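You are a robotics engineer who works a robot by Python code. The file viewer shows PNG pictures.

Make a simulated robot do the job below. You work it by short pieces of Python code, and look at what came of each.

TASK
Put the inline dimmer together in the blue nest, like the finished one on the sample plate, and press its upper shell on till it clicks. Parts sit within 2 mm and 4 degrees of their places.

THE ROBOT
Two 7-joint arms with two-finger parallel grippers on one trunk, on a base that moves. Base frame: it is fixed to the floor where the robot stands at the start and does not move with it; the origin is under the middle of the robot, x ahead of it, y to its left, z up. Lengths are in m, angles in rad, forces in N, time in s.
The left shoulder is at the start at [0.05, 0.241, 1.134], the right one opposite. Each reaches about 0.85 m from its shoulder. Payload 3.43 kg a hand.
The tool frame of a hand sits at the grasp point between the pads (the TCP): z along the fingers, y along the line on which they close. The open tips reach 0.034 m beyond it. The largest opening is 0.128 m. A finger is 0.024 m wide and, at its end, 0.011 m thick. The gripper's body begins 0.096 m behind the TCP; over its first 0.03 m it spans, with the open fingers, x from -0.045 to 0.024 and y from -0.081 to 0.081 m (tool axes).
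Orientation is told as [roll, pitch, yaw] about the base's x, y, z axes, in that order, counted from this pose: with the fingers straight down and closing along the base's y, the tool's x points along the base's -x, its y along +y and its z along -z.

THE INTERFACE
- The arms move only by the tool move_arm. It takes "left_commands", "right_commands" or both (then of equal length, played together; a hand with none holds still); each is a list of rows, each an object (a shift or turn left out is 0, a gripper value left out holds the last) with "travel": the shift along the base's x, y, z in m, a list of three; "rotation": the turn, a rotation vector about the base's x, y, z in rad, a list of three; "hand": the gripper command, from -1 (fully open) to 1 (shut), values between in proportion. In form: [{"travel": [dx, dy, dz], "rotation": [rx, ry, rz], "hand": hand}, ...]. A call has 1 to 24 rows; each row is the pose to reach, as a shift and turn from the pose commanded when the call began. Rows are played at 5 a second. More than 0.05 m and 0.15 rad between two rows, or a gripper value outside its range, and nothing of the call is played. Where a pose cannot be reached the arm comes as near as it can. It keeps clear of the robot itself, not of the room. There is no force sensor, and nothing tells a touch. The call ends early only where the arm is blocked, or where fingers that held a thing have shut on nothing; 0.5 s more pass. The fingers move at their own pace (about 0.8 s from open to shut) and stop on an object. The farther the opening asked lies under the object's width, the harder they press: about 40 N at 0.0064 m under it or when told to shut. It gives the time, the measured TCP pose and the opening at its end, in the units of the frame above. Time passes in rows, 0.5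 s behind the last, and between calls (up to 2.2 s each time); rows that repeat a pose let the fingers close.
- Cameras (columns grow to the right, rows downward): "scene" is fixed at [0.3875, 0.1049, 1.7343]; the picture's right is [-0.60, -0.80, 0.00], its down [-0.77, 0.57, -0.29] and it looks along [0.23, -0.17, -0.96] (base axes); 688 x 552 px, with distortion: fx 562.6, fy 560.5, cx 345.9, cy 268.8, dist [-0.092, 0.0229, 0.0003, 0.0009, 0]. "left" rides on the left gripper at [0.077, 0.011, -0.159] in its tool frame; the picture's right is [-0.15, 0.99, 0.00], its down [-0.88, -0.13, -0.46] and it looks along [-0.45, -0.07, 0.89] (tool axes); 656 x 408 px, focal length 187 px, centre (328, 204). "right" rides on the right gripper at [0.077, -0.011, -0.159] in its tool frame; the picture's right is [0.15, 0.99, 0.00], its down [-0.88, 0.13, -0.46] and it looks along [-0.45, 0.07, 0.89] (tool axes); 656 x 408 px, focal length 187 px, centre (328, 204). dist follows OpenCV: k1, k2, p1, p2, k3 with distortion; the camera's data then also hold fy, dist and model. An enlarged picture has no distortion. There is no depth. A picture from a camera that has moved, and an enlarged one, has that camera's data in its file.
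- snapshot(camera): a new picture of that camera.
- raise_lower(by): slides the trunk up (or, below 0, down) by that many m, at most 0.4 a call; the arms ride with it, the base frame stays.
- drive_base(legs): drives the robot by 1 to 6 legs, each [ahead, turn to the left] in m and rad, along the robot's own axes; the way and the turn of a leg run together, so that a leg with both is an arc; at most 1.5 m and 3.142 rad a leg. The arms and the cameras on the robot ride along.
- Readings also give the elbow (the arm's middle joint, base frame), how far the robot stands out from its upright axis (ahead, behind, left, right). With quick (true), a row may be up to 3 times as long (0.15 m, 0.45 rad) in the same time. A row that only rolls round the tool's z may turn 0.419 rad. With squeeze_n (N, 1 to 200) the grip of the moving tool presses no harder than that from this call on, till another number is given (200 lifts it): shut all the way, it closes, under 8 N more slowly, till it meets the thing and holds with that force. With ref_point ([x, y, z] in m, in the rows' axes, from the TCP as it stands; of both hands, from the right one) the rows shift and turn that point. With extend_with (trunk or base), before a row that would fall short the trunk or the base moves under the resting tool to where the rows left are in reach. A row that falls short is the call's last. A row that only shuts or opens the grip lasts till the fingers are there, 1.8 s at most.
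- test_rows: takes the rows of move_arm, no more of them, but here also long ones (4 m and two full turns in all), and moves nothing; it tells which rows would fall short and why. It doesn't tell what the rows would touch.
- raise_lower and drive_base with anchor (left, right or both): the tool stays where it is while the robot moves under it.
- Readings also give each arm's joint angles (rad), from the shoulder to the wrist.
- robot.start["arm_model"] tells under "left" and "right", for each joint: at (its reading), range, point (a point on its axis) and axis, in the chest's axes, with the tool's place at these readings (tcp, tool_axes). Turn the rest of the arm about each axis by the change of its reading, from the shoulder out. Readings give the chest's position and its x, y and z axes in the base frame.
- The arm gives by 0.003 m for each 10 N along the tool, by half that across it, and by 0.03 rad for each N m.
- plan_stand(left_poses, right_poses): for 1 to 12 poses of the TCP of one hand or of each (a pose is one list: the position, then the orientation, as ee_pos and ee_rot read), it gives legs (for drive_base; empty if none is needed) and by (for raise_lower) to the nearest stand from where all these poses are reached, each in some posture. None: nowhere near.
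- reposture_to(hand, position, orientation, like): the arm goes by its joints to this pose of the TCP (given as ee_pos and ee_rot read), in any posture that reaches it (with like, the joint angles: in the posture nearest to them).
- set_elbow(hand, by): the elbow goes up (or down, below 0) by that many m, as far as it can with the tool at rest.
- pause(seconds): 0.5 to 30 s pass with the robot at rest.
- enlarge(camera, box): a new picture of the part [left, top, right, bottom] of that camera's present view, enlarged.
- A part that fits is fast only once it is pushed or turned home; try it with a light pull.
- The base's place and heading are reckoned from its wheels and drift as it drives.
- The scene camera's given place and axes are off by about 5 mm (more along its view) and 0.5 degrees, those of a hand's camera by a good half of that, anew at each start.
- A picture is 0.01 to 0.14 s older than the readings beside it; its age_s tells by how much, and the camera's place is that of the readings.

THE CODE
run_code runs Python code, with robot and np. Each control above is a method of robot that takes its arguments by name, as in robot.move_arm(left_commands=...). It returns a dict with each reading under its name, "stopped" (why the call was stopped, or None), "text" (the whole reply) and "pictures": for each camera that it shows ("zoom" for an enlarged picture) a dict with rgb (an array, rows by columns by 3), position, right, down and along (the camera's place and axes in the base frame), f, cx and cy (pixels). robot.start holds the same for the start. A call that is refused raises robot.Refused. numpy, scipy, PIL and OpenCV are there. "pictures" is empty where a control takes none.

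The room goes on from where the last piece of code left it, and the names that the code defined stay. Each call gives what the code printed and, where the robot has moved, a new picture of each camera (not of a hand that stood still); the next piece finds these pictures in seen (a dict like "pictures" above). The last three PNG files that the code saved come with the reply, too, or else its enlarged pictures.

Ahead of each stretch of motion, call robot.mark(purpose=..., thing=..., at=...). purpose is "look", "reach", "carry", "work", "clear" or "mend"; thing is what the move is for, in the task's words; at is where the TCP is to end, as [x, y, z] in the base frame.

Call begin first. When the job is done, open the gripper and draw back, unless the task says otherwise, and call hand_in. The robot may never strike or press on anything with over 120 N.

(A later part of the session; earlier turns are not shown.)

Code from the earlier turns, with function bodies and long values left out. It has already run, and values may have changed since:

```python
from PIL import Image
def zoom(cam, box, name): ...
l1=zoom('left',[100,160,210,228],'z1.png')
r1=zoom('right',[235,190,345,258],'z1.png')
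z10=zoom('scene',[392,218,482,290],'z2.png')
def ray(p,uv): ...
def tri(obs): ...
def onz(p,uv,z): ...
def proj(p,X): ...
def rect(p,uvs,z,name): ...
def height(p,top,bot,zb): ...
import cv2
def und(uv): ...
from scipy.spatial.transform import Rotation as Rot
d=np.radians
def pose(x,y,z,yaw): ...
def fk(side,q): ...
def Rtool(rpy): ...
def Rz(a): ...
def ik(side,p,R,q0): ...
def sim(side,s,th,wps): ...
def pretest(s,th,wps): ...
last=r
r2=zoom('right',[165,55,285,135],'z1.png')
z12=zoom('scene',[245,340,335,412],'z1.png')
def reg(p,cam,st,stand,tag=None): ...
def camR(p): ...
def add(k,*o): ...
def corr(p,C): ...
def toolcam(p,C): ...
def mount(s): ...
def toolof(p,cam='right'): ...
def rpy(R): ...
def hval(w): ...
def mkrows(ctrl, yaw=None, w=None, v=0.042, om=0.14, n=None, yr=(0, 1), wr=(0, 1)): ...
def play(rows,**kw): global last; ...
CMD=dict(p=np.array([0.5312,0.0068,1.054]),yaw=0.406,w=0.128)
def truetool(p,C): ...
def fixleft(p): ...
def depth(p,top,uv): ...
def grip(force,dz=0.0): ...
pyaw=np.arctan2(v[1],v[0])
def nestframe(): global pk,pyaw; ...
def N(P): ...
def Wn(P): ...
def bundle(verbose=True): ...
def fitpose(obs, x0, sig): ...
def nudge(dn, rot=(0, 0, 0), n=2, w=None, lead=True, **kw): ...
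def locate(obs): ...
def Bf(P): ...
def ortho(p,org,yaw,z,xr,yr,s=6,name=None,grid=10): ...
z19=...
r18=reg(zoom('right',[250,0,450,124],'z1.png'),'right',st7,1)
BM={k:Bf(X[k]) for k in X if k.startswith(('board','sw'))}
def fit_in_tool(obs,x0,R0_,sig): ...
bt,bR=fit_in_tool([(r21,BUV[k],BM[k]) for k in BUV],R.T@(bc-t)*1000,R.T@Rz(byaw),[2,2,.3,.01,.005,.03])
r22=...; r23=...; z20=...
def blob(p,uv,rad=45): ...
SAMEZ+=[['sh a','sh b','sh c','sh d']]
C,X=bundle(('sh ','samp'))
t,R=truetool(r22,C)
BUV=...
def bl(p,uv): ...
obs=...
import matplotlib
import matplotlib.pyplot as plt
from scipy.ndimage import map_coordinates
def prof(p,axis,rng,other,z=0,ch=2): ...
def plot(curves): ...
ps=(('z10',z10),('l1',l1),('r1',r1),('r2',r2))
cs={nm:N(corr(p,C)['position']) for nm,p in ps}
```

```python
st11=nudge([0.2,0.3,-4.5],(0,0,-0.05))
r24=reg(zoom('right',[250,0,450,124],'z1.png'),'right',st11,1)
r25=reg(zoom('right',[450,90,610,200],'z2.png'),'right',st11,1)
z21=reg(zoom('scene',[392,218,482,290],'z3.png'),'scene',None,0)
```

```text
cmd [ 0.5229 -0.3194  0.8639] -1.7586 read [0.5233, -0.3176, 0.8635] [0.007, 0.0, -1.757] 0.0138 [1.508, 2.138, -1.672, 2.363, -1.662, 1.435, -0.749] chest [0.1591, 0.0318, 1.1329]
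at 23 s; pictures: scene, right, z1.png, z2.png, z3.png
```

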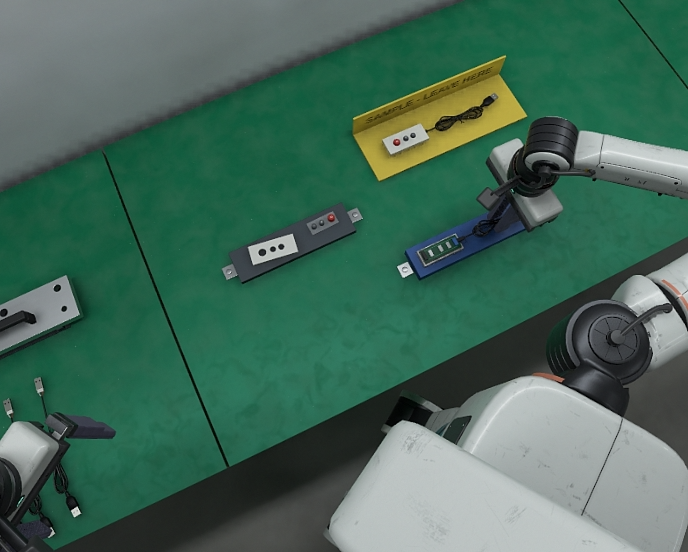

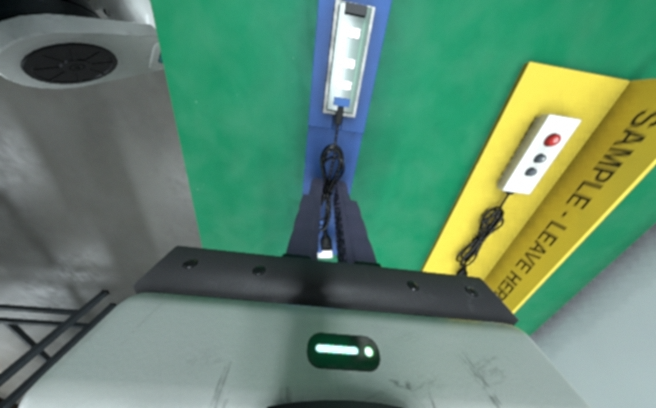

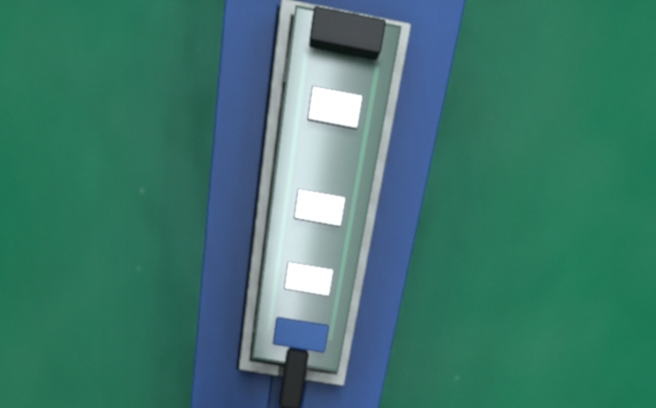

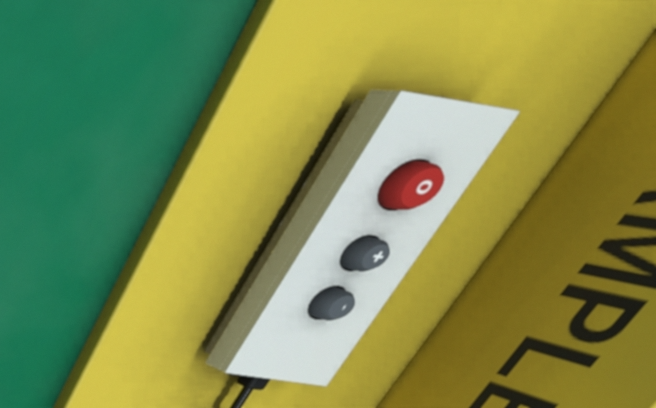

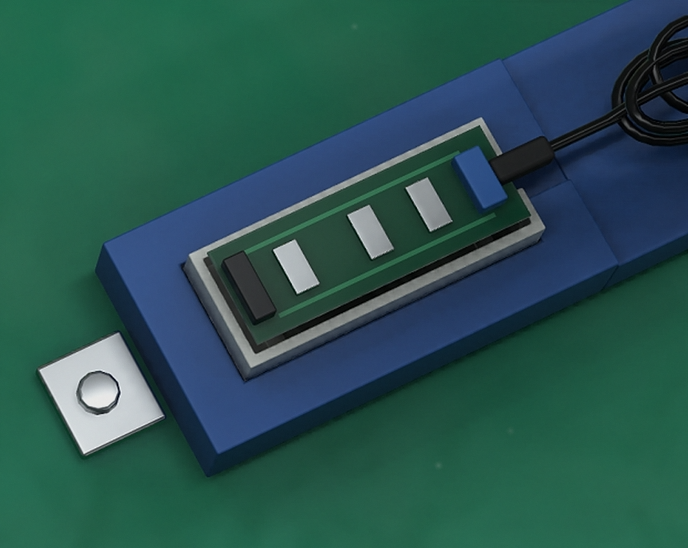

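```python
add('sh a',(r24,(411,24)));add('sh c',(r24,(238,369)));add('sh b',(r24,(342.5,385)))
for k,uv in {'NL':(401,91),'FL':(520,111),'FR':(327,386),'NR':(223,372),'NLb':(369,90),'red':(424,187),'plus':(379,257),'minus':(344,307)}.items(): add('samp '+k,(r25,uv))
C,X=bundle(('sh ',));nestframe()
print('shell',N(np.mean([X['sh '+k] for k in 'abcd'],0)))
def boardpose(rp,zp,uvs):
    t,R=truetool(rp,C);x0=np.r_[N(t+R@bt),Rot.from_matrix(Rz(pyaw).T@R@bR).as_rotvec()];print('board by tool',x0[:3],np.degrees(x0[3:]))
    obs=[(rp,BUV[k],BM[k]) for k in BUV]+[(zp,np.array(blob(zp,uv)[0]),BM[k]) for k,uv in zip(('sw1','sw2','sw3'),uvs)]
    return fitpose(obs,x0,[3,3,1,.005,.005,.03])
boardpose(r22,z20,[(431,204),(372,232),(297,268)])
boardpose(r24,z21,[(431,204),(372,232),(297,268)]);
```

```text
rms 0.8554755180438274
scene [ 1.26 -2.41 -2.29 -0.18 -5.43 -4.32] [1.43 1.57 0.78 1.58 1.42 0.78]
left [-2.15 -0.92 -2.45  1.68  5.86 -0.64] [0.66 0.71 0.7  1.19 1.29 1.29]
right [-0.75 -4.18  2.54 -2.66  2.99  6.49] [0.26 0.24 0.39 1.03 1.08 0.9 ]
base [-0.89 -2.41  5.18] [0.57 0.89 1.39]
hw 0.53 0.12
dw 1.64 0.3
('right', 11.8) [-0.9 -1.   0.2  0.5 -0.4  0.3] reading [-1.4 -1.2  0.1  1.3 -1.2  1. ]
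('right', 16.9) [-1.3 -0.7 -0.5 -0.8 -1.  -1.1] reading [-1.6 -1.1 -0.4 -1.3 -1.6 -1.1]
('right', 22.4) [-0.3  0.   0.4  0.5 -0.6  0.3] reading [-0.5  0.2  0.1  0.9 -0.2  1.2]
('right', 23.1) [-0.9 -0.3 -1.  -1.4 -0.2  0.3] reading [-0.9  0.1 -1.  -1.2 -1.4 -0.2]
sh a [ 0.565  -0.1728  0.8273] [0.2 0.2 0.6] [0.6, 0.3, 0.4]
sh d [ 0.5355 -0.1675  0.8272] [0.2 0.2 0.6] [0.5, 0.5]
sh c [ 0.5217 -0.2416  0.8273] [0.2 0.3 0.7] [0.7, 0.7, 0.2]
sh b [ 0.5511 -0.247   0.8273] [0.3 0.3 0.7] [0.2, 0.1, 0.2]
nest [ 0.5434 -0.207   0.8193] -100.55255070140478
shell [0.225  0.0224 7.9935]
board by tool [-0.8669 -0.3675 15.0851] [-0.2219 -0.14    0.1361]
pose [-0.69 -0.5  15.2 ] [-0.25 -0.13  0.12] res [-0.4 -0.7  0.3  0.5 -0.2  0.5 -0.4  0.8 -0.6  0.3 -0.2 -0.1 -0.2 -0.2 -0.2 -0.2 -0.6 -0.2 -0.7 -0.2]
board by tool [-0.3457  0.6445 12.0046] [0.146  0.311  0.1005]
pose [-0.09  0.47 12.34] [0.12 0.3  0.08] res [-0.4 -0.8  0.2  0.4 -0.3  0.7 -0.5  1.  -0.7  0.4 -0.3 -0.  -0.2 -0.2 -0.5 -0.3 -0.8 -0.3 -1.  -0.3]
at 23 s; pictures: none, as the robot has not moved
```

```python
def steps(lst,rot=(0,0,0),**kw):
    rv=Rz(pyaw)@d(np.array(rot,float))
    return play([dict(travel=(Rz(pyaw)@np.array(s,float)/1000).tolist(),rotation=rv.tolist(),hand=hval(CMD['w'])) for s in lst],**kw)
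st12=steps([[0.4,-0.5,-1.5],[0.4,-0.5,-4.5]])
r26=reg(zoom('right',[250,0,450,124],'z1.png'),'right',st12,1)
r27=reg(zoom('right',[450,90,610,200],'z2.png'),'right',st12,1)
z22=reg(zoom('scene',[392,218,482,290],'z3.png'),'scene',None,0)
```

```text
cmd [ 0.5224 -0.3197  0.8594] -1.7586 read [0.5225, -0.319, 0.8591] [0.005, 0.001, -1.757] 0.0138 [1.503, 2.14, -1.688, 2.361, -1.672, 1.419, -0.752] chest [0.159, 0.0318, 1.1329]
at 24 s; pictures: scene, right, z1.png, z2.png, z3.png
```

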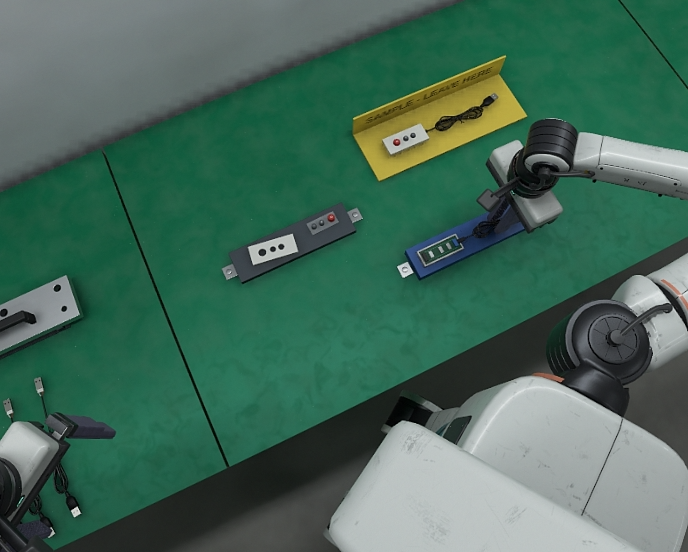

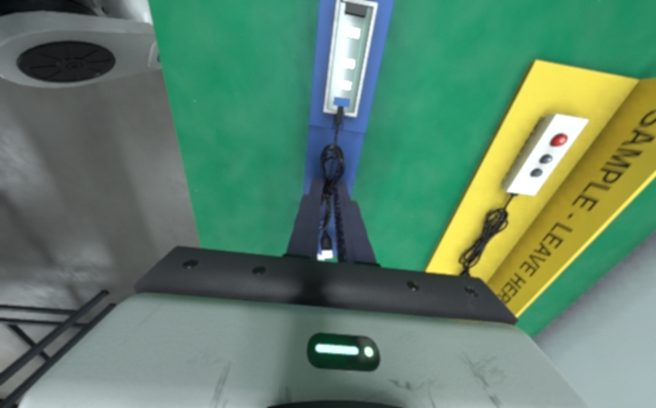

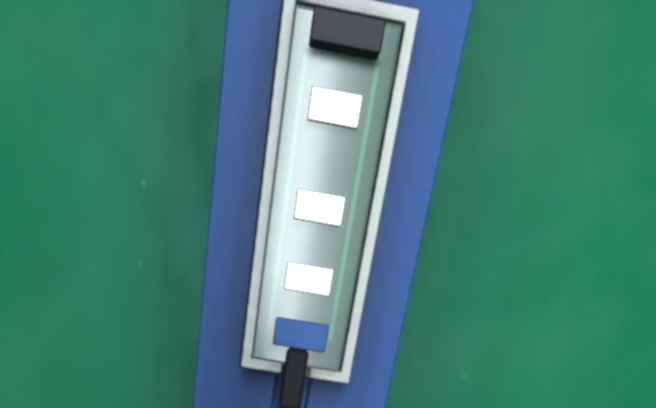

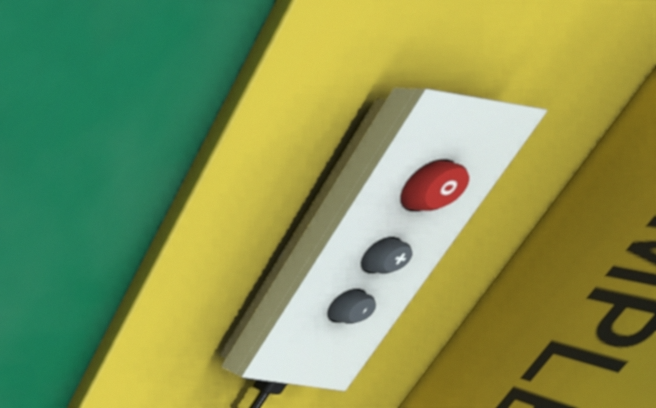

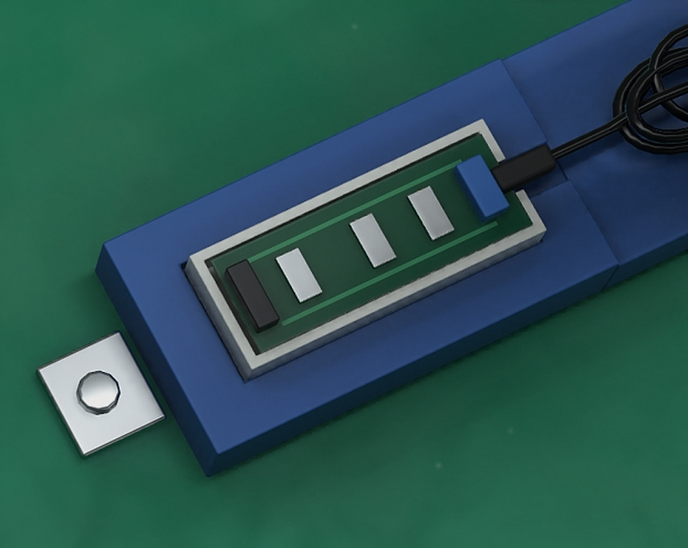

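```python
t,R=locate([(r27,uv,X['samp '+k]) for k,uv in {'NL':(426,89),'FL':(547,110),'FR':(346,391),'NR':(242,376),'NLb':(391,88),'red':(449,187),'plus':(400,259),'minus':(365,311)}.items()]+[(r26,(420,11),X['sh a']),(r26,(240,366),X['sh c']),(r26,(348,383),X['sh b'])])
bp=boardpose(r26,z22,[(431,212),(374,240),(299,276)])
cx=float(np.clip(0.25-bp[0],-.5,.5));cy=float(np.clip(-bp[1],-.5,.5));dz=3.0-bp[2];print(cx,cy,dz)
st13=steps([[cx,cy,dz/2],[cx,cy,dz]])
r28=reg(zoom('right',[250,0,450,124],'z1.png'),'right',st13,1)
r29=reg(zoom('right',[450,90,610,200],'z2.png'),'right',st13,1)
z23=reg(zoom('scene',[392,218,482,290],'z3.png'),'scene',None,0)
```

```text
located [ 0.5225 -0.3188  0.859 ] [ 0.0036  0.0012 -1.7558] tips [113.67   0.08   5.73] res [-0.8  0.3 -0.  -0.1 -0.4 -1.1  1.3  0.   0.7  1.2 -0.9  0.5  1.2 -0.3 -0.6 -0.6 -0.7 -0.8  0.7  0.5 -0.3  0.  -0.2  0.5 -0.3  0.1  0.6  0.5]
board by tool [ 0.5007 -0.0924  7.7418] [0.0165 0.399  0.1388]
pose [ 0.76 -0.35  8.01] [0.01 0.41 0.11] res [-0.8 -0.7 -0.1  0.4 -0.7  0.7 -0.8  1.  -1.   0.4 -0.6  0.  -0.6 -0.2 -0.9 -0.8 -1.3 -0.8 -1.5 -1. ]
-0.5 0.34641806712591733 -5.0061347038940625
cmd [ 0.5228 -0.3193  0.8544] -1.7586 read [0.5229, -0.3178, 0.8547] [0.007, 0.0, -1.757] 0.0138 [1.496, 2.131, -1.702, 2.36, -1.686, 1.401, -0.744] chest [0.159, 0.0318, 1.1329]
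at 24 s; pictures: scene, right, z1.png, z2.png, z3.png
```

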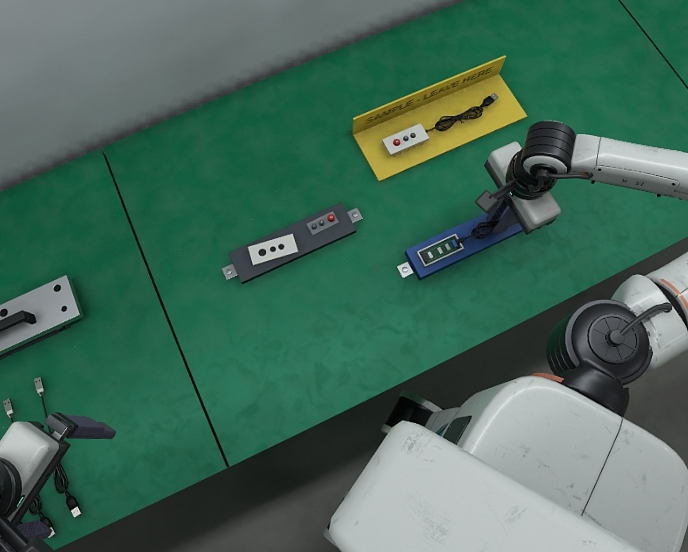

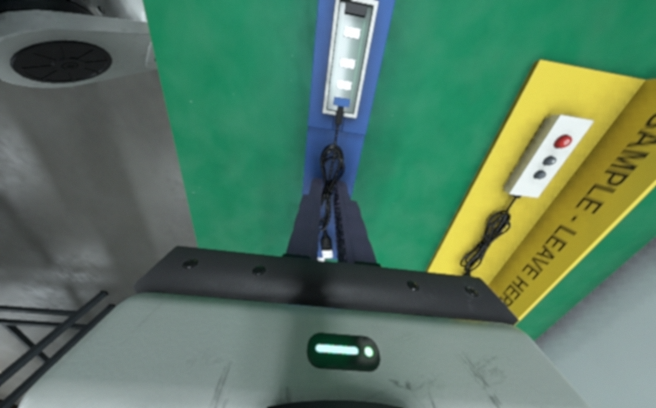

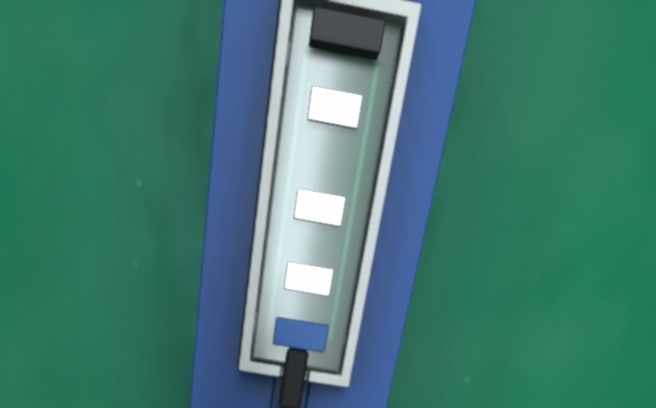

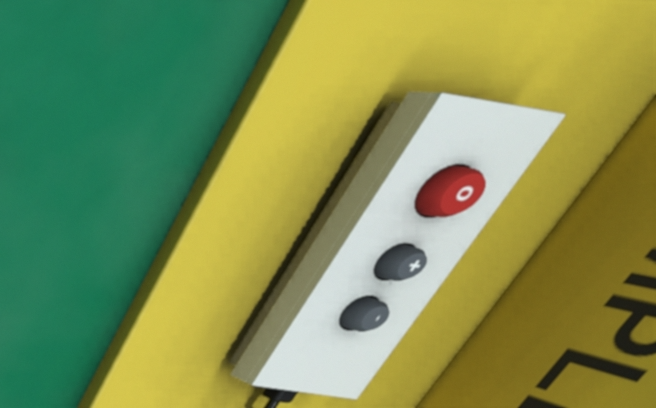

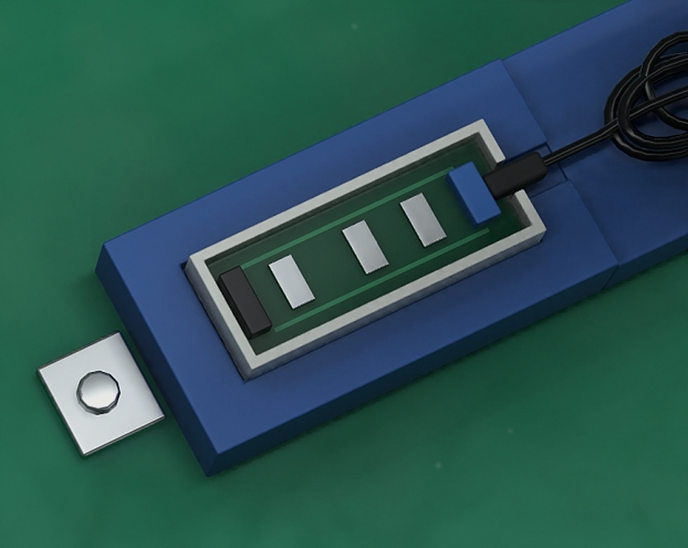

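```python
robot.mark(purpose='clear',thing='circuit board with lead',at=CMD['p'].tolist())
play([dict(travel=[0,0,0],rotation=[0,0,0],hand=hval(0.036))])
r30=reg(zoom('right',[250,0,450,124],'z1.png'),'right',last,1)
kc=np.mean([X['key '+k] for k in ('NL','NR','FL','FR')],0);v=X['key NL']-X['key NR']+X['key FL']-X['key FR'];kyaw=np.arctan2(v[1],v[0])
def Kf(P): return (np.array(P)-kc)@Rz(kyaw)*1000
for k in X:
    if k.startswith(('key','tray N')): print(k,Kf(X[k]).round(2))
g=kc+Rz(kyaw)@[0.0094,0,0];g[2]=kc[2]+0.003+0.034
rows=mkrows([CMD['p']+[0,0,0.08],[0.62,-0.19,0.92],[g[0],g[1],0.92],[g[0],g[1],0.895],g],yaw=kyaw-2*np.pi,w=0.028,yr=(0.08,0.8),wr=(0.3,0.7),v=0.035,om=0.22)
tr=robot.test_rows(right_commands=rows)['text'];print(len(rows),tr,g)
if 'every row' in tr and last['right_grip_width']>0.03:
    robot.mark(purpose='reach',thing='button strip',at=g.tolist())
    try: st14=play(rows)
    except robot.Refused as e:
        print('refused',e);st14=play(rows,quick=True)
    r31=reg(zoom('right',[275,145,385,213],'z2.png'),'right',st14,1)
    z24=reg(zoom('scene',[392,218,482,290],'z3.png'),'scene',None,0)
```

```text
cmd [ 0.5228 -0.3193  0.8544] -1.7586 read [0.5229, -0.3178, 0.8546] [0.007, -0.002, -1.757] 0.0358 [1.496, 2.131, -1.702, 2.36, -1.686, 1.403, -0.744] chest [0.159, 0.0318, 1.1329]
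tray NL [172.66  32.23  -2.05]
tray NR [-46.57  38.46  -2.19]
key NR [-26.03  11.94   0.01]
key NL [26.02 11.94 -0.16]
key FL [ 26.02 -11.94   0.02]
key red [-17.19   0.16   9.4 ]
key plus [1.97 0.36 9.23]
key minus [16.78  0.32  8.94]
key FR [-26.01 -11.94   0.13]
19 every row is in reach [ 0.7088 -0.0671  0.8502]
refused row 3 steps farther than a row can; nothing moved
cmd [ 0.7088 -0.0671  0.8502] -4.8648 read [0.709, -0.0671, 0.85] [0.001, 0.001, 1.418] 0.029 [1.47, 1.014, -1.583, 1.745, -1.641, 1.485, 2.864] chest [0.1597, 0.0323, 1.1326]
at 29 s; pictures: scene, right, z1.png, z2.png, z3.png
```

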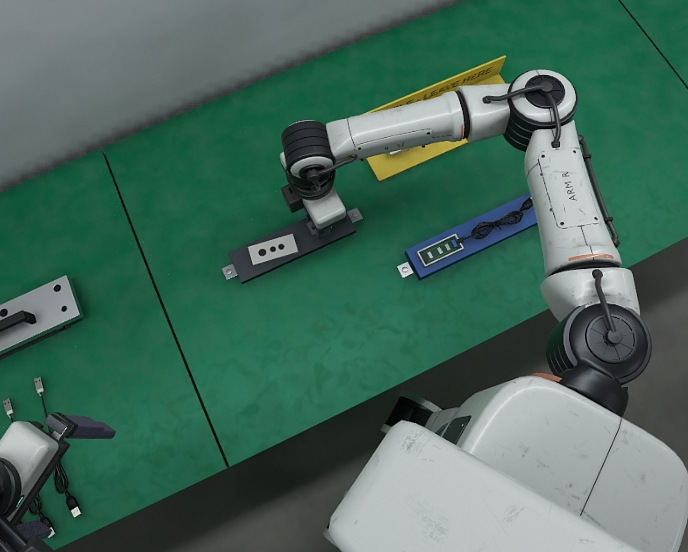

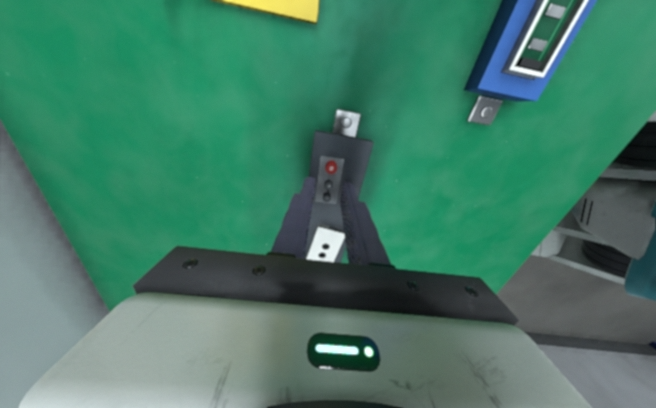

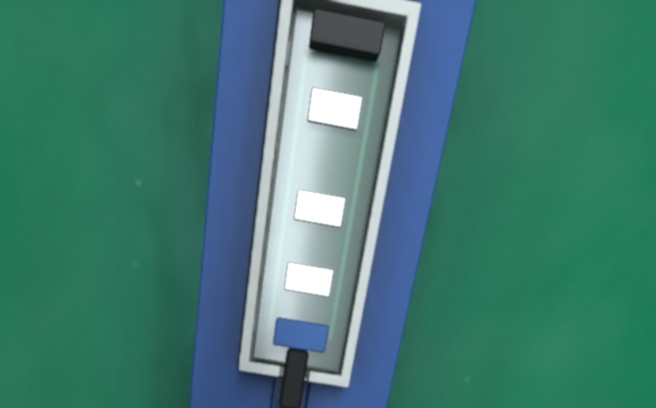

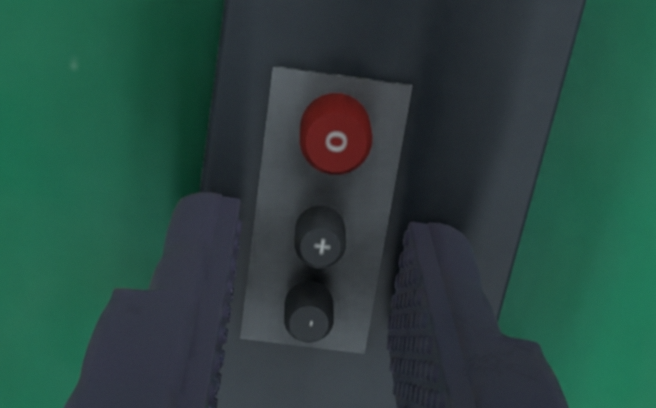

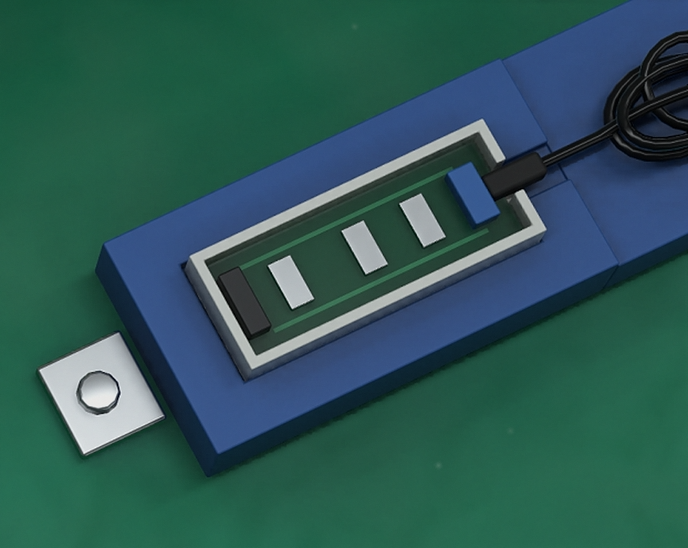

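```python
r32=reg(zoom('right',[455,40,585,128],'z1.png'),'right',st14,1)
r33=reg(zoom('right',[480,0,610,82],'z2.png'),'right',st14,1)
r34=reg(zoom('right',[285,100,395,168],'z3.png'),'right',st14,1)
```

```text
at 29 s; pictures: z1.png, z2.png, z3.png
```

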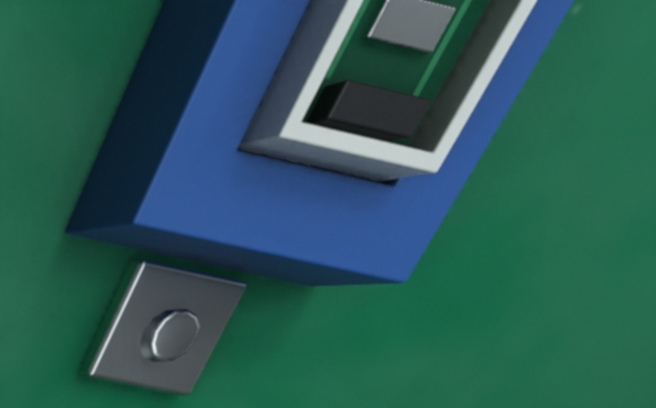

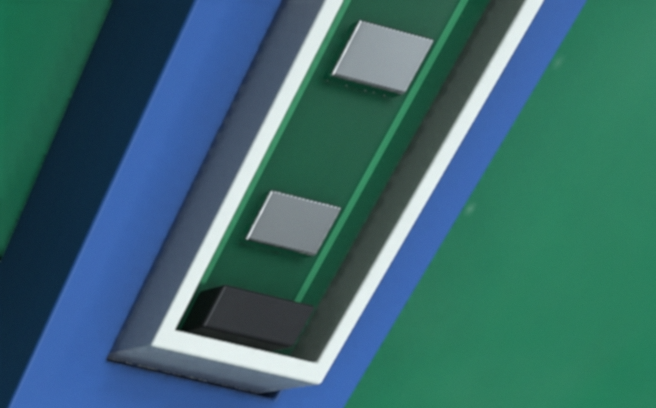

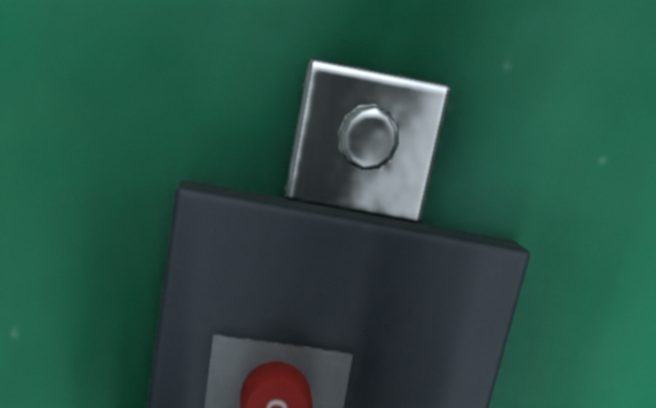

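```python
add('nest top far-left',(r32,(133,222)));add('nest top near-left',(r32,(407,283)));add('nest bot far-left',(r32,(65,232)));add('nest screw',(r32,(175,335)));add('pocket FL',(r32,(236,149)));add('pocket NL',(r32,(395,185)))
add('s2 a',(r32,(279,136)),(r33,(153,345)),(z24,(190,255)));add('s2 d',(r32,(437,173)),(r33,(322,384)),(z24,(252,368)))
add('s2 sw2',(r33,(383,57)),(z24,blob(z24,(365,247))[0]));add('s2 sw3',(r33,(294,223)),(z24,blob(z24,(291,282))[0]))
for k,uv in {'FR':(273,66),'NR':(413,85),'NL':(365,353),'FL':(241,337),'red':(336,141),'plus':(321.5,246),'minus':(311,323.5)}.items(): add('key '+k,(r31,uv))
add('tray FR',(r34,(177,188)));add('tray NR',(r34,(529,251)));add('tray screw2',(r34,(369,137)))
C,X=bundle(('s2','key','nest','pocket'));nestframe()
for k in X:
    if k.startswith(('s2','sh ')): print(k,N(X[k]).round(2))
t,R=truetool(r31,C);print(t,rpy(R))
for k in X:
    if k.startswith('key'): print(k,(R.T@(X[k]-t)*1000).round(2))
zs=X['s2 sw2'][2];print([N(onz(corr(z24,C),blob(z24,uv)[0],zs)).round(2) for uv in [(422,221),(365,247),(291,282)]])
print('blocks',[N(onz(corr(z24,C),uv,zs+0.0026)).round(2) for uv in [(451,170),(480,222),(239,267),(271,326)]])
```

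```text
rms 0.8520846352966596
scene [ 0.1  -1.56 -2.18  0.75 -4.33 -4.54] [1.35 1.48 0.77 1.5  1.35 0.77]
left [-2.16 -1.07 -2.26  1.54  5.56 -0.96] [0.65 0.7  0.68 1.18 1.28 1.29]
right [-0.53 -4.15  2.57 -2.57  2.2   6.3 ] [0.23 0.24 0.36 0.99 0.98 0.87]
base [-0.74 -2.17  5.09] [0.56 0.88 1.38]
hw 0.52 0.12
dw 1.6 0.29
('right', 16.9) [-1.3 -0.7 -0.5 -0.8 -1.  -1.1] reading [-1.6 -1.1 -0.4 -1.3 -1.6 -1.1]
('right', 22.4) [-0.2 -0.   0.5  0.5 -0.8  0.2] reading [-0.5  0.2  0.1  0.9 -0.2  1.2]
('right', 23.1) [-0.9 -0.4 -1.  -1.4 -0.3  0.2] reading [-0.9  0.1 -1.  -1.2 -1.4 -0.2]
('right', 29.5) [-1.   0.3 -0.3 -0.1 -0.2  0.9] reading [-0.6  0.4 -0.2 -0.2  0.5  1.5]
nest screw [ 0.5553 -0.142   0.8061] [0.2 0.2 0.4] [1.7, 1.0, 0.3, 1.3, 0.4, 0.3, 0.2]
nest top near-left [ 0.5255 -0.1509  0.8196] [0.2 0.2 0.4] [1.8, 1.1, 0.9, 1.0, 1.3, 1.5]
nest top far-left [ 0.5802 -0.161   0.8193] [0.2 0.2 0.4] [1.2, 0.2, 1.1, 1.4, 0.2, 0.5, 0.6]
nest bot near-left [ 0.5257 -0.1509  0.8   ] [0.2 0.2 0.4] [0.5, 0.8, 0.8, 1.4, 0.7, 0.7]
pocket NL [ 0.5351 -0.1662  0.8195] [0.2 0.2 0.4] [1.2, 1.0, 0.5, 0.8, 0.4, 0.3]
pocket FL [ 0.566  -0.1719  0.8194] [0.2 0.2 0.4] [0.1, 0.8, 0.2, 1.4, 0.6, 0.2]
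pocket FR [ 0.5517 -0.2476  0.8194] [0.3 0.3 0.5] [0.5, 0.4, 0.1, 0.7]
pocket NR [ 0.5212 -0.242   0.8194] [0.2 0.3 0.5] [0.1, 0.5, 0.9, 0.9]
nest bot far-left [ 0.5801 -0.1609  0.8   ] [0.2 0.2 0.4] [1.0, 0.1, 0.6, 0.6, 0.7, 0.6]
key NR [ 0.6916 -0.1003  0.8133] [0.2 0.2 0.4] [0.7, 1.1, 0.3, 1.0]
key NL [ 0.6994 -0.0488  0.8132] [0.2 0.2 0.4] [1.0, 1.6, 1.6, 1.1]
key FL [ 0.7231 -0.0525  0.8133] [0.2 0.2 0.4] [0.2, 0.2, 1.1, 0.1, 0.5]
key red [ 0.7048 -0.0934  0.8224] [0.2 0.2 0.4] [0.2, 1.4, 0.6, 0.7]
key plus [ 0.7075 -0.0745  0.8222] [0.2 0.2 0.4] [0.4, 0.5, 0.3]
key minus [ 0.7096 -0.0596  0.8224] [0.2 0.2 0.4] [0.6, 0.9, 0.4]
key FR [ 0.7154 -0.104   0.8133] [0.2 0.2 0.4] [0.4, 0.8, 0.5]
s2 a [ 0.5649 -0.1727  0.8267] [0.2 0.2 0.5] [1.0, 0.9, 0.6]
s2 d [ 0.5356 -0.1672  0.827 ] [0.2 0.2 0.5] [0.8, 0.6, 0.5]
s2 sw2 [ 0.5435 -0.2071  0.8232] [0.2 0.3 0.5] [0.2, 0.4]
s2 sw3 [ 0.5469 -0.1884  0.8232] [0.2 0.2 0.5] [0.2, 0.3]
nest [ 0.5435 -0.207   0.8194] -100.55711785248258
sh a [-37.51  15.05   7.73]
sh d [-37.34 -14.88   7.66]
sh c [ 38.1  -14.87   7.68]
sh b [37.98 15.04  7.7 ]
s2 a [-37.58  14.79   7.29]
s2 d [-37.61 -14.99   7.56]
s2 sw2 [0.12 0.01 3.78]
s2 sw3 [-18.88  -0.05   3.78]
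[ 0.7087 -0.0672  0.8498] [0.0003 0.0008 1.4174]
key NR [35.36 11.74 36.58]
key NL [-16.81  11.91  36.58]
key FL [-16.77 -12.07  36.52]
key red [26.5  -0.23 27.38]
key plus [ 7.38  0.04 27.58]
key minus [-7.61  0.24 27.41]
key FR [ 35.31 -12.28  36.54]
[array([15.  ,  0.06,  3.78]), array([0.02, 0.03, 3.78]), array([-18.97,  -0.02,   3.78])]
blocks [array([25.85,  7.25,  6.38]), array([25.71, -6.61,  6.38]), array([-28.58,   7.7 ,   6.38]), array([-28.68,  -7.82,   6.38])]
at 29 s; pictures: none, as the robot has not moved
```

```python
st15=grip(12,0.0006)
r35=reg(zoom('right',[275,145,385,213],'z1.png'),'right',st15,1)
```

```text
cmd [ 0.7088 -0.0671  0.8508] -4.8648 read [0.7078, -0.0667, 0.8498] [0.001, -0.001, 1.418] 0.0083 [1.47, 1.012, -1.581, 1.744, -1.641, 1.487, 2.866] chest [0.1597, 0.0323, 1.1327]
at 31 s; pictures: scene, right, z1.png
```

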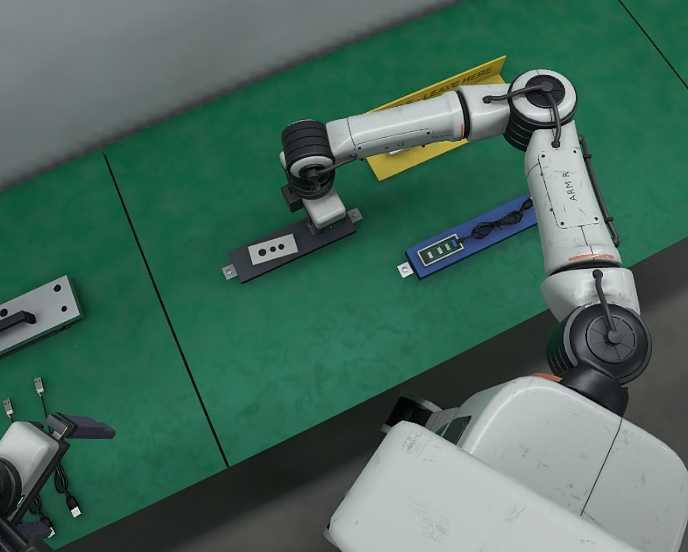

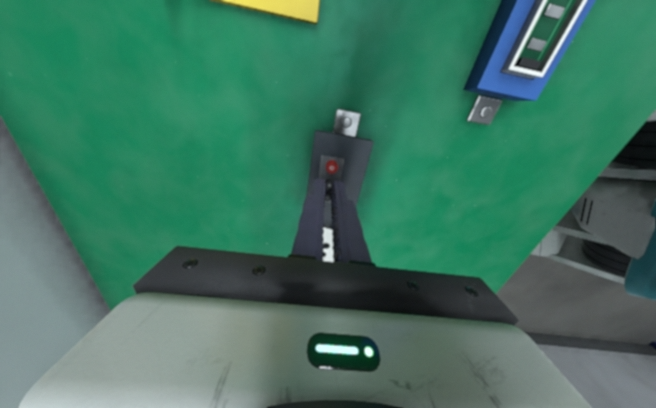

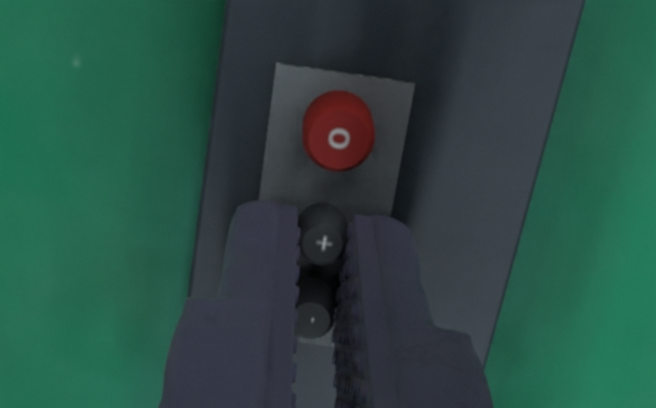

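```python
tgt=Wn([8.1,0,52.5]);robot.mark(purpose='carry',thing='button strip',at=Wn([8.1,0,42]).tolist())
rows=mkrows([CMD['p']+[0,0,0.07],[0.63,-0.14,0.915],[tgt[0],tgt[1],0.92],[tgt[0],tgt[1],0.905],tgt],yaw=pyaw,yr=(0.06,0.85),v=0.03,om=0.19)
tr=robot.test_rows(right_commands=rows)['text'];print(len(rows),tr)
if 'every row' in tr:
    st16=play(rows,quick=True)
    r36=reg(zoom('right',[275,145,385,213],'z1.png'),'right',st16,1)
    r37=reg(zoom('right',[278,100,388,168],'z2.png'),'right',st16,1)
    z25=reg(zoom('scene',[392,218,482,290],'z3.png'),'scene',None,0)
```

```text
20 every row is in reach
cmd [ 0.542  -0.2149  0.8719] -1.7551 read [0.5443, -0.2141, 0.8709] [-0.002, -0.002, -1.754] 0.0083 [1.47, 1.761, -1.595, 2.438, -1.655, 1.48, -0.3] chest [0.1596, 0.0319, 1.1336]
at 36 s; pictures: scene, right, z1.png, z2.png, z3.png
```

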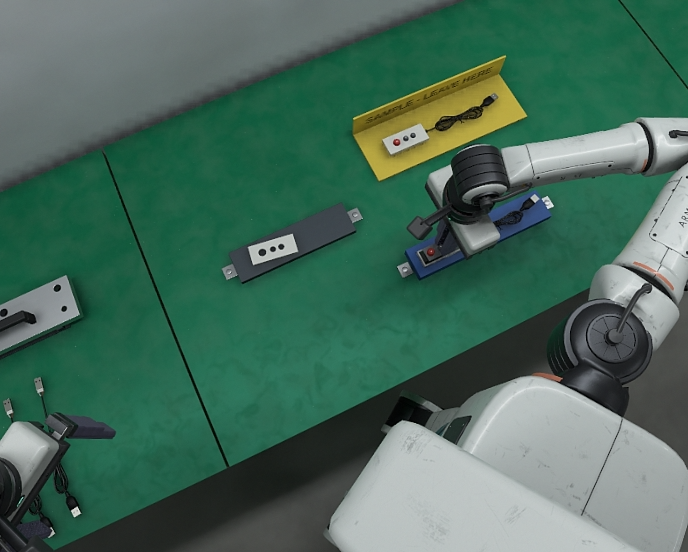

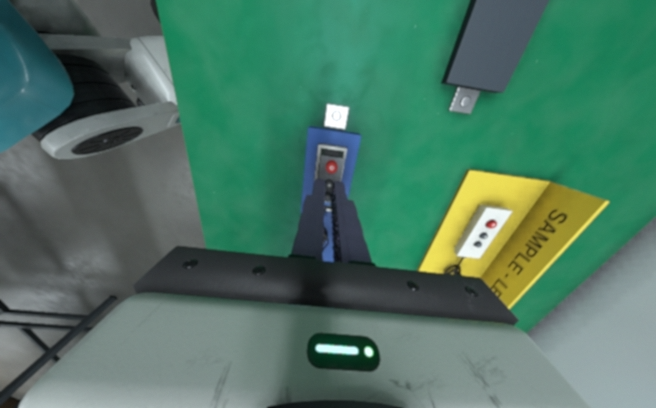

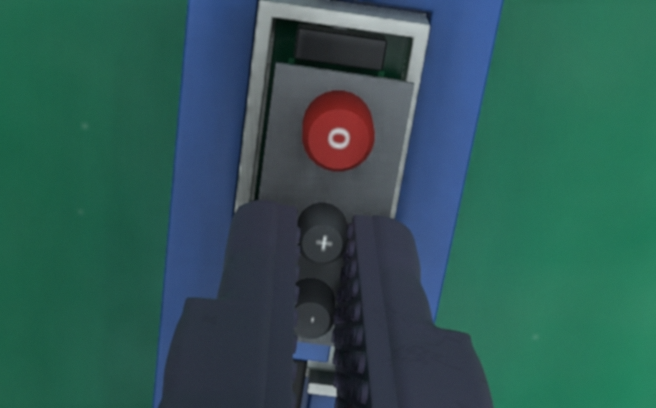

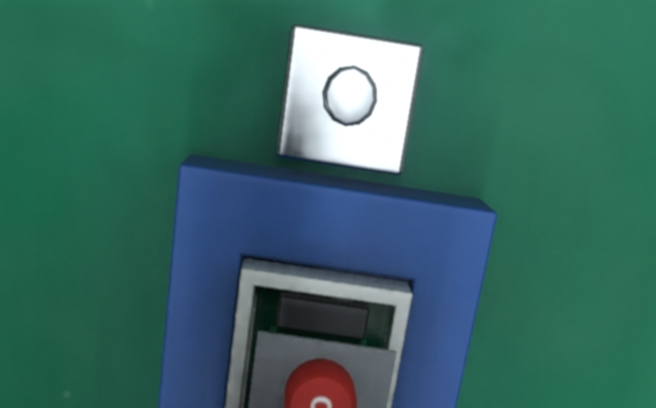

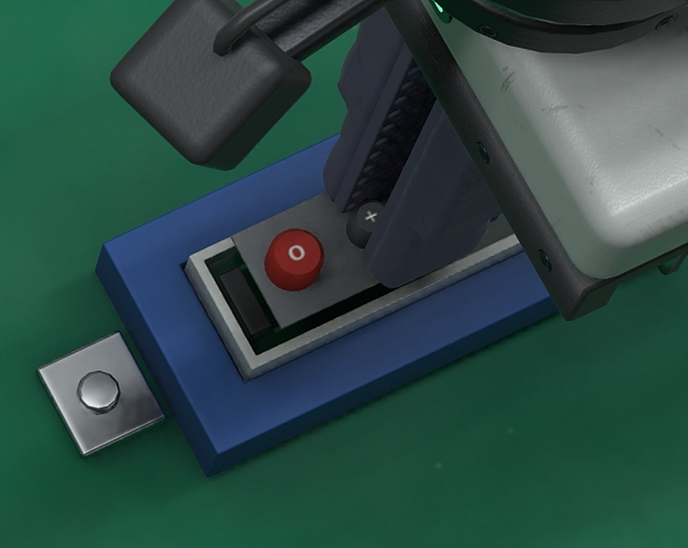

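```python
kc=np.mean([X['key '+k] for k in ('NL','NR','FL','FR')],0);v=X['key NL']-X['key NR']+X['key FL']-X['key FR'];kyaw=np.arctan2(v[1],v[0])
KM={k[4:]:Kf(X[k]) for k in X if k.startswith('key')}
KUV={'FR':(275.5,62.5),'NR':(415,83),'red':(339,138),'plus':(324,243),'minus':(312.5,320)}
t,R=truetool(r31,C)
kt,kR=fit_in_tool([(r36,KUV[k],KM[k]) for k in KUV],R.T@(kc-t)*1000,R.T@Rz(kyaw),[2,2,.3,.005,.005,.03])
def keypose(rp,zp,zuv):
    t,R=truetool(rp,C);x0=np.r_[N(t+R@kt),Rot.from_matrix(Rz(pyaw).T@R@kR).as_rotvec()];print('by tool',x0[:3],np.degrees(x0[3:]))
    return fitpose([(rp,KUV[k],KM[k]) for k in KUV]+[(zp,zuv[k],KM[k]) for k in zuv],x0,[3,3,.5,.005,.005,.01])
locate([(r37,(349.5,96),X['nest screw']),(r37,(181,167),X['nest top near-left']),(r37,(496,213),X['nest top far-left']),(r37,(191,154),X['nest bot near-left']),(r37,(479,197),X['nest bot far-left']),(r37,(243,255),X['pocket NL']),(r37,(413,280),X['pocket FL']),(r37,(413,294),X['s2 a']),(r37,(241,269),X['s2 d'])])
kp=keypose(r36,z25,{'FR':(281,328),'NR':(232,236),'red':(296,253),'plus':(371,216)})
```

```text
in tool [ 9.87  0.1  36.58] [-0.    0.02  0.16] [ 0.5  0.1 -0.3 -0.5  0.1 -0.1 -0.3  0.3  0.   0.3  0.3  0.1  0.1 -0.   0.1  0.1]
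located [ 0.5432 -0.2137  0.8712] [-0.0019 -0.0036 -1.7553] tips [ 6.83  0.88 17.81] res [-0.6  0.7 -1.5 -2.6  0.2  0.1 -0.9  1.2  0.4  2.  -2.   0.2  1.9  0.6 -0.8 -0.9  2.5 -0.9 -2.5  0.5  0.7 -0.5  0.6 -0.1]
by tool [-3.0245  0.9797 15.1898] [-0.1213 -0.2357  0.0247]
pose [-2.98  0.95 15.  ] [-0.11 -0.3   0.03] res [ 0.4 -0.1 -0.6 -0.6 -0.1 -0.4 -0.4 -0.  -0.1 -0.   0.5 -0.5 -1.1 -0.2  0.5 -1.   0.7 -0. ]
at 36 s; pictures: none, as the robot has not moved
```

```python
st17=nudge([0.8,-0.2,-4.8])
r38=reg(zoom('right',[278,100,388,168],'z2.png'),'right',st17,1)
r39=reg(zoom('right',[275,145,385,213],'z1.png'),'right',st17,1)
z26=reg(zoom('scene',[392,218,482,290],'z3.png'),'scene',None,0)
```

```text
cmd [ 0.5416 -0.2157  0.8671] -1.7551 read [0.542, -0.2162, 0.8668] [0.0, -0.002, -1.756] 0.0083 [1.459, 1.765, -1.604, 2.438, -1.669, 1.464, -0.3] chest [0.1595, 0.0319, 1.1336]
at 37 s; pictures: scene, right, z2.png, z1.png, z3.png
```

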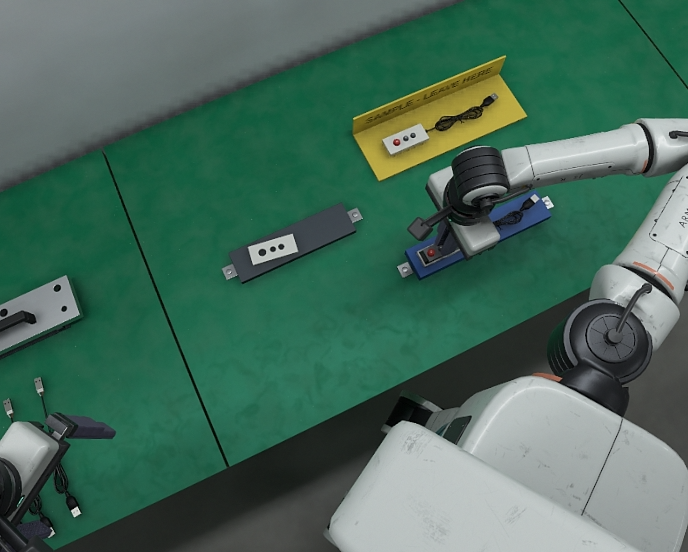

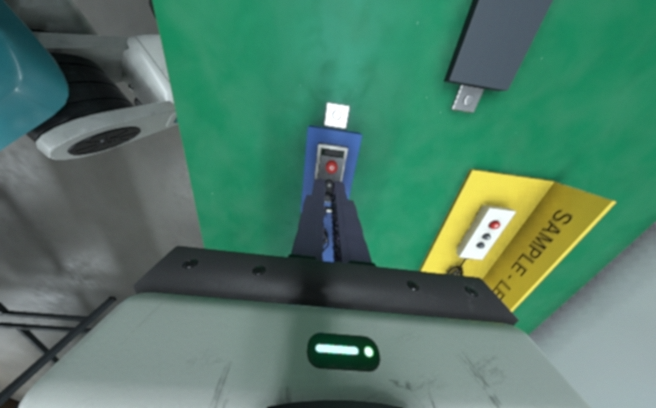

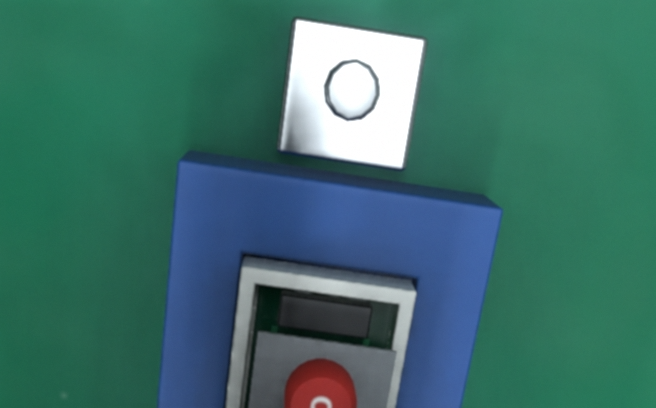

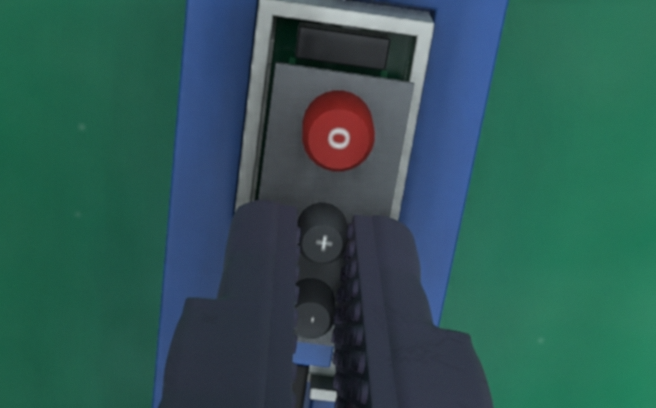

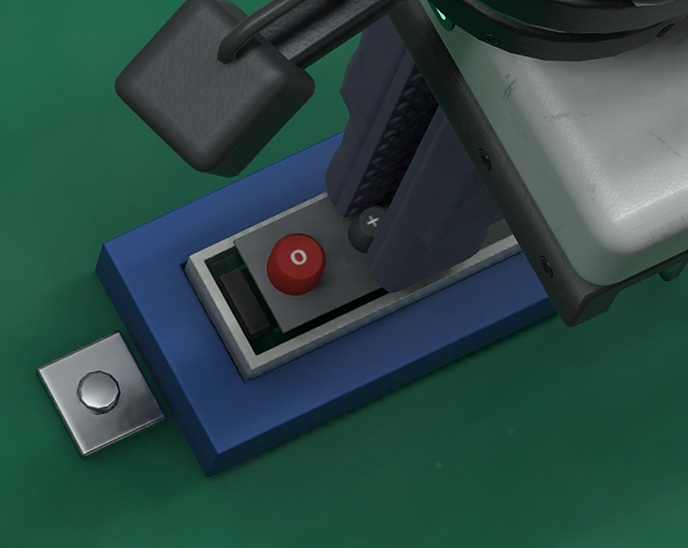

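```python
locate([(r38,(352,90),X['nest screw']),(r38,(179.5,162),X['nest top near-left']),(r38,(502,209),X['nest top far-left']),(r38,(190,149),X['nest bot near-left']),(r38,(484,193),X['nest bot far-left']),(r38,(243,252.5),X['pocket NL']),(r38,(417,278),X['pocket FL']),(r38,(417,292),X['s2 a']),(r38,(241,267),X['s2 d'])])
kp=keypose(r39,z26,{'FR':(283,332),'NR':(234,240),'red':(298.5,257),'plus':(373,221)})
```

```text
located [ 0.5427 -0.2149  0.8669] [-0.0001 -0.003  -1.7561] tips [ 8.05  0.72 13.47] res [-0.7  0.3 -1.2 -2.4  0.2  0.2 -1.   1.7  0.3  2.1 -1.7 -0.1  2.   0.2 -0.5 -1.   2.9 -1.5  1.2  2.9  0.1 -0.3  0.1 -0.5]
by tool [-1.8043  0.8313 10.8622] [-0.0215 -0.2012 -0.0205]
pose [-1.81  0.82 10.74] [-0.   -0.23 -0.05] res [ 0.5 -0.2 -0.4 -0.6  0.  -0.4 -0.4 -0.  -0.1 -0.1  0.6 -0.5 -0.6  0.1  0.3 -0.6  0.7 -0.4]
at 37 s; pictures: none, as the robot has not moved
```

```python
st18=steps([[0,-0.7,-0.6],[0,-0.7,-2.5],[0,-0.7,-5.4]])
r40=reg(zoom('right',[278,100,388,168],'z1.png'),'right',st18,1)
r41=reg(zoom('right',[275,145,385,213],'z2.png'),'right',st18,1)
z27=reg(zoom('scene',[392,218,482,290],'z3.png'),'scene',None,0)
```

```text
cmd [ 0.541  -0.2155  0.8617] -1.7551 read [0.541, -0.2142, 0.8612] [-0.002, -0.001, -1.756] 0.0083 [1.447, 1.766, -1.614, 2.44, -1.684, 1.447, -0.298] chest [0.1594, 0.0319, 1.1336]
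at 38 s; pictures: scene, right, z1.png, z2.png, z3.png
```

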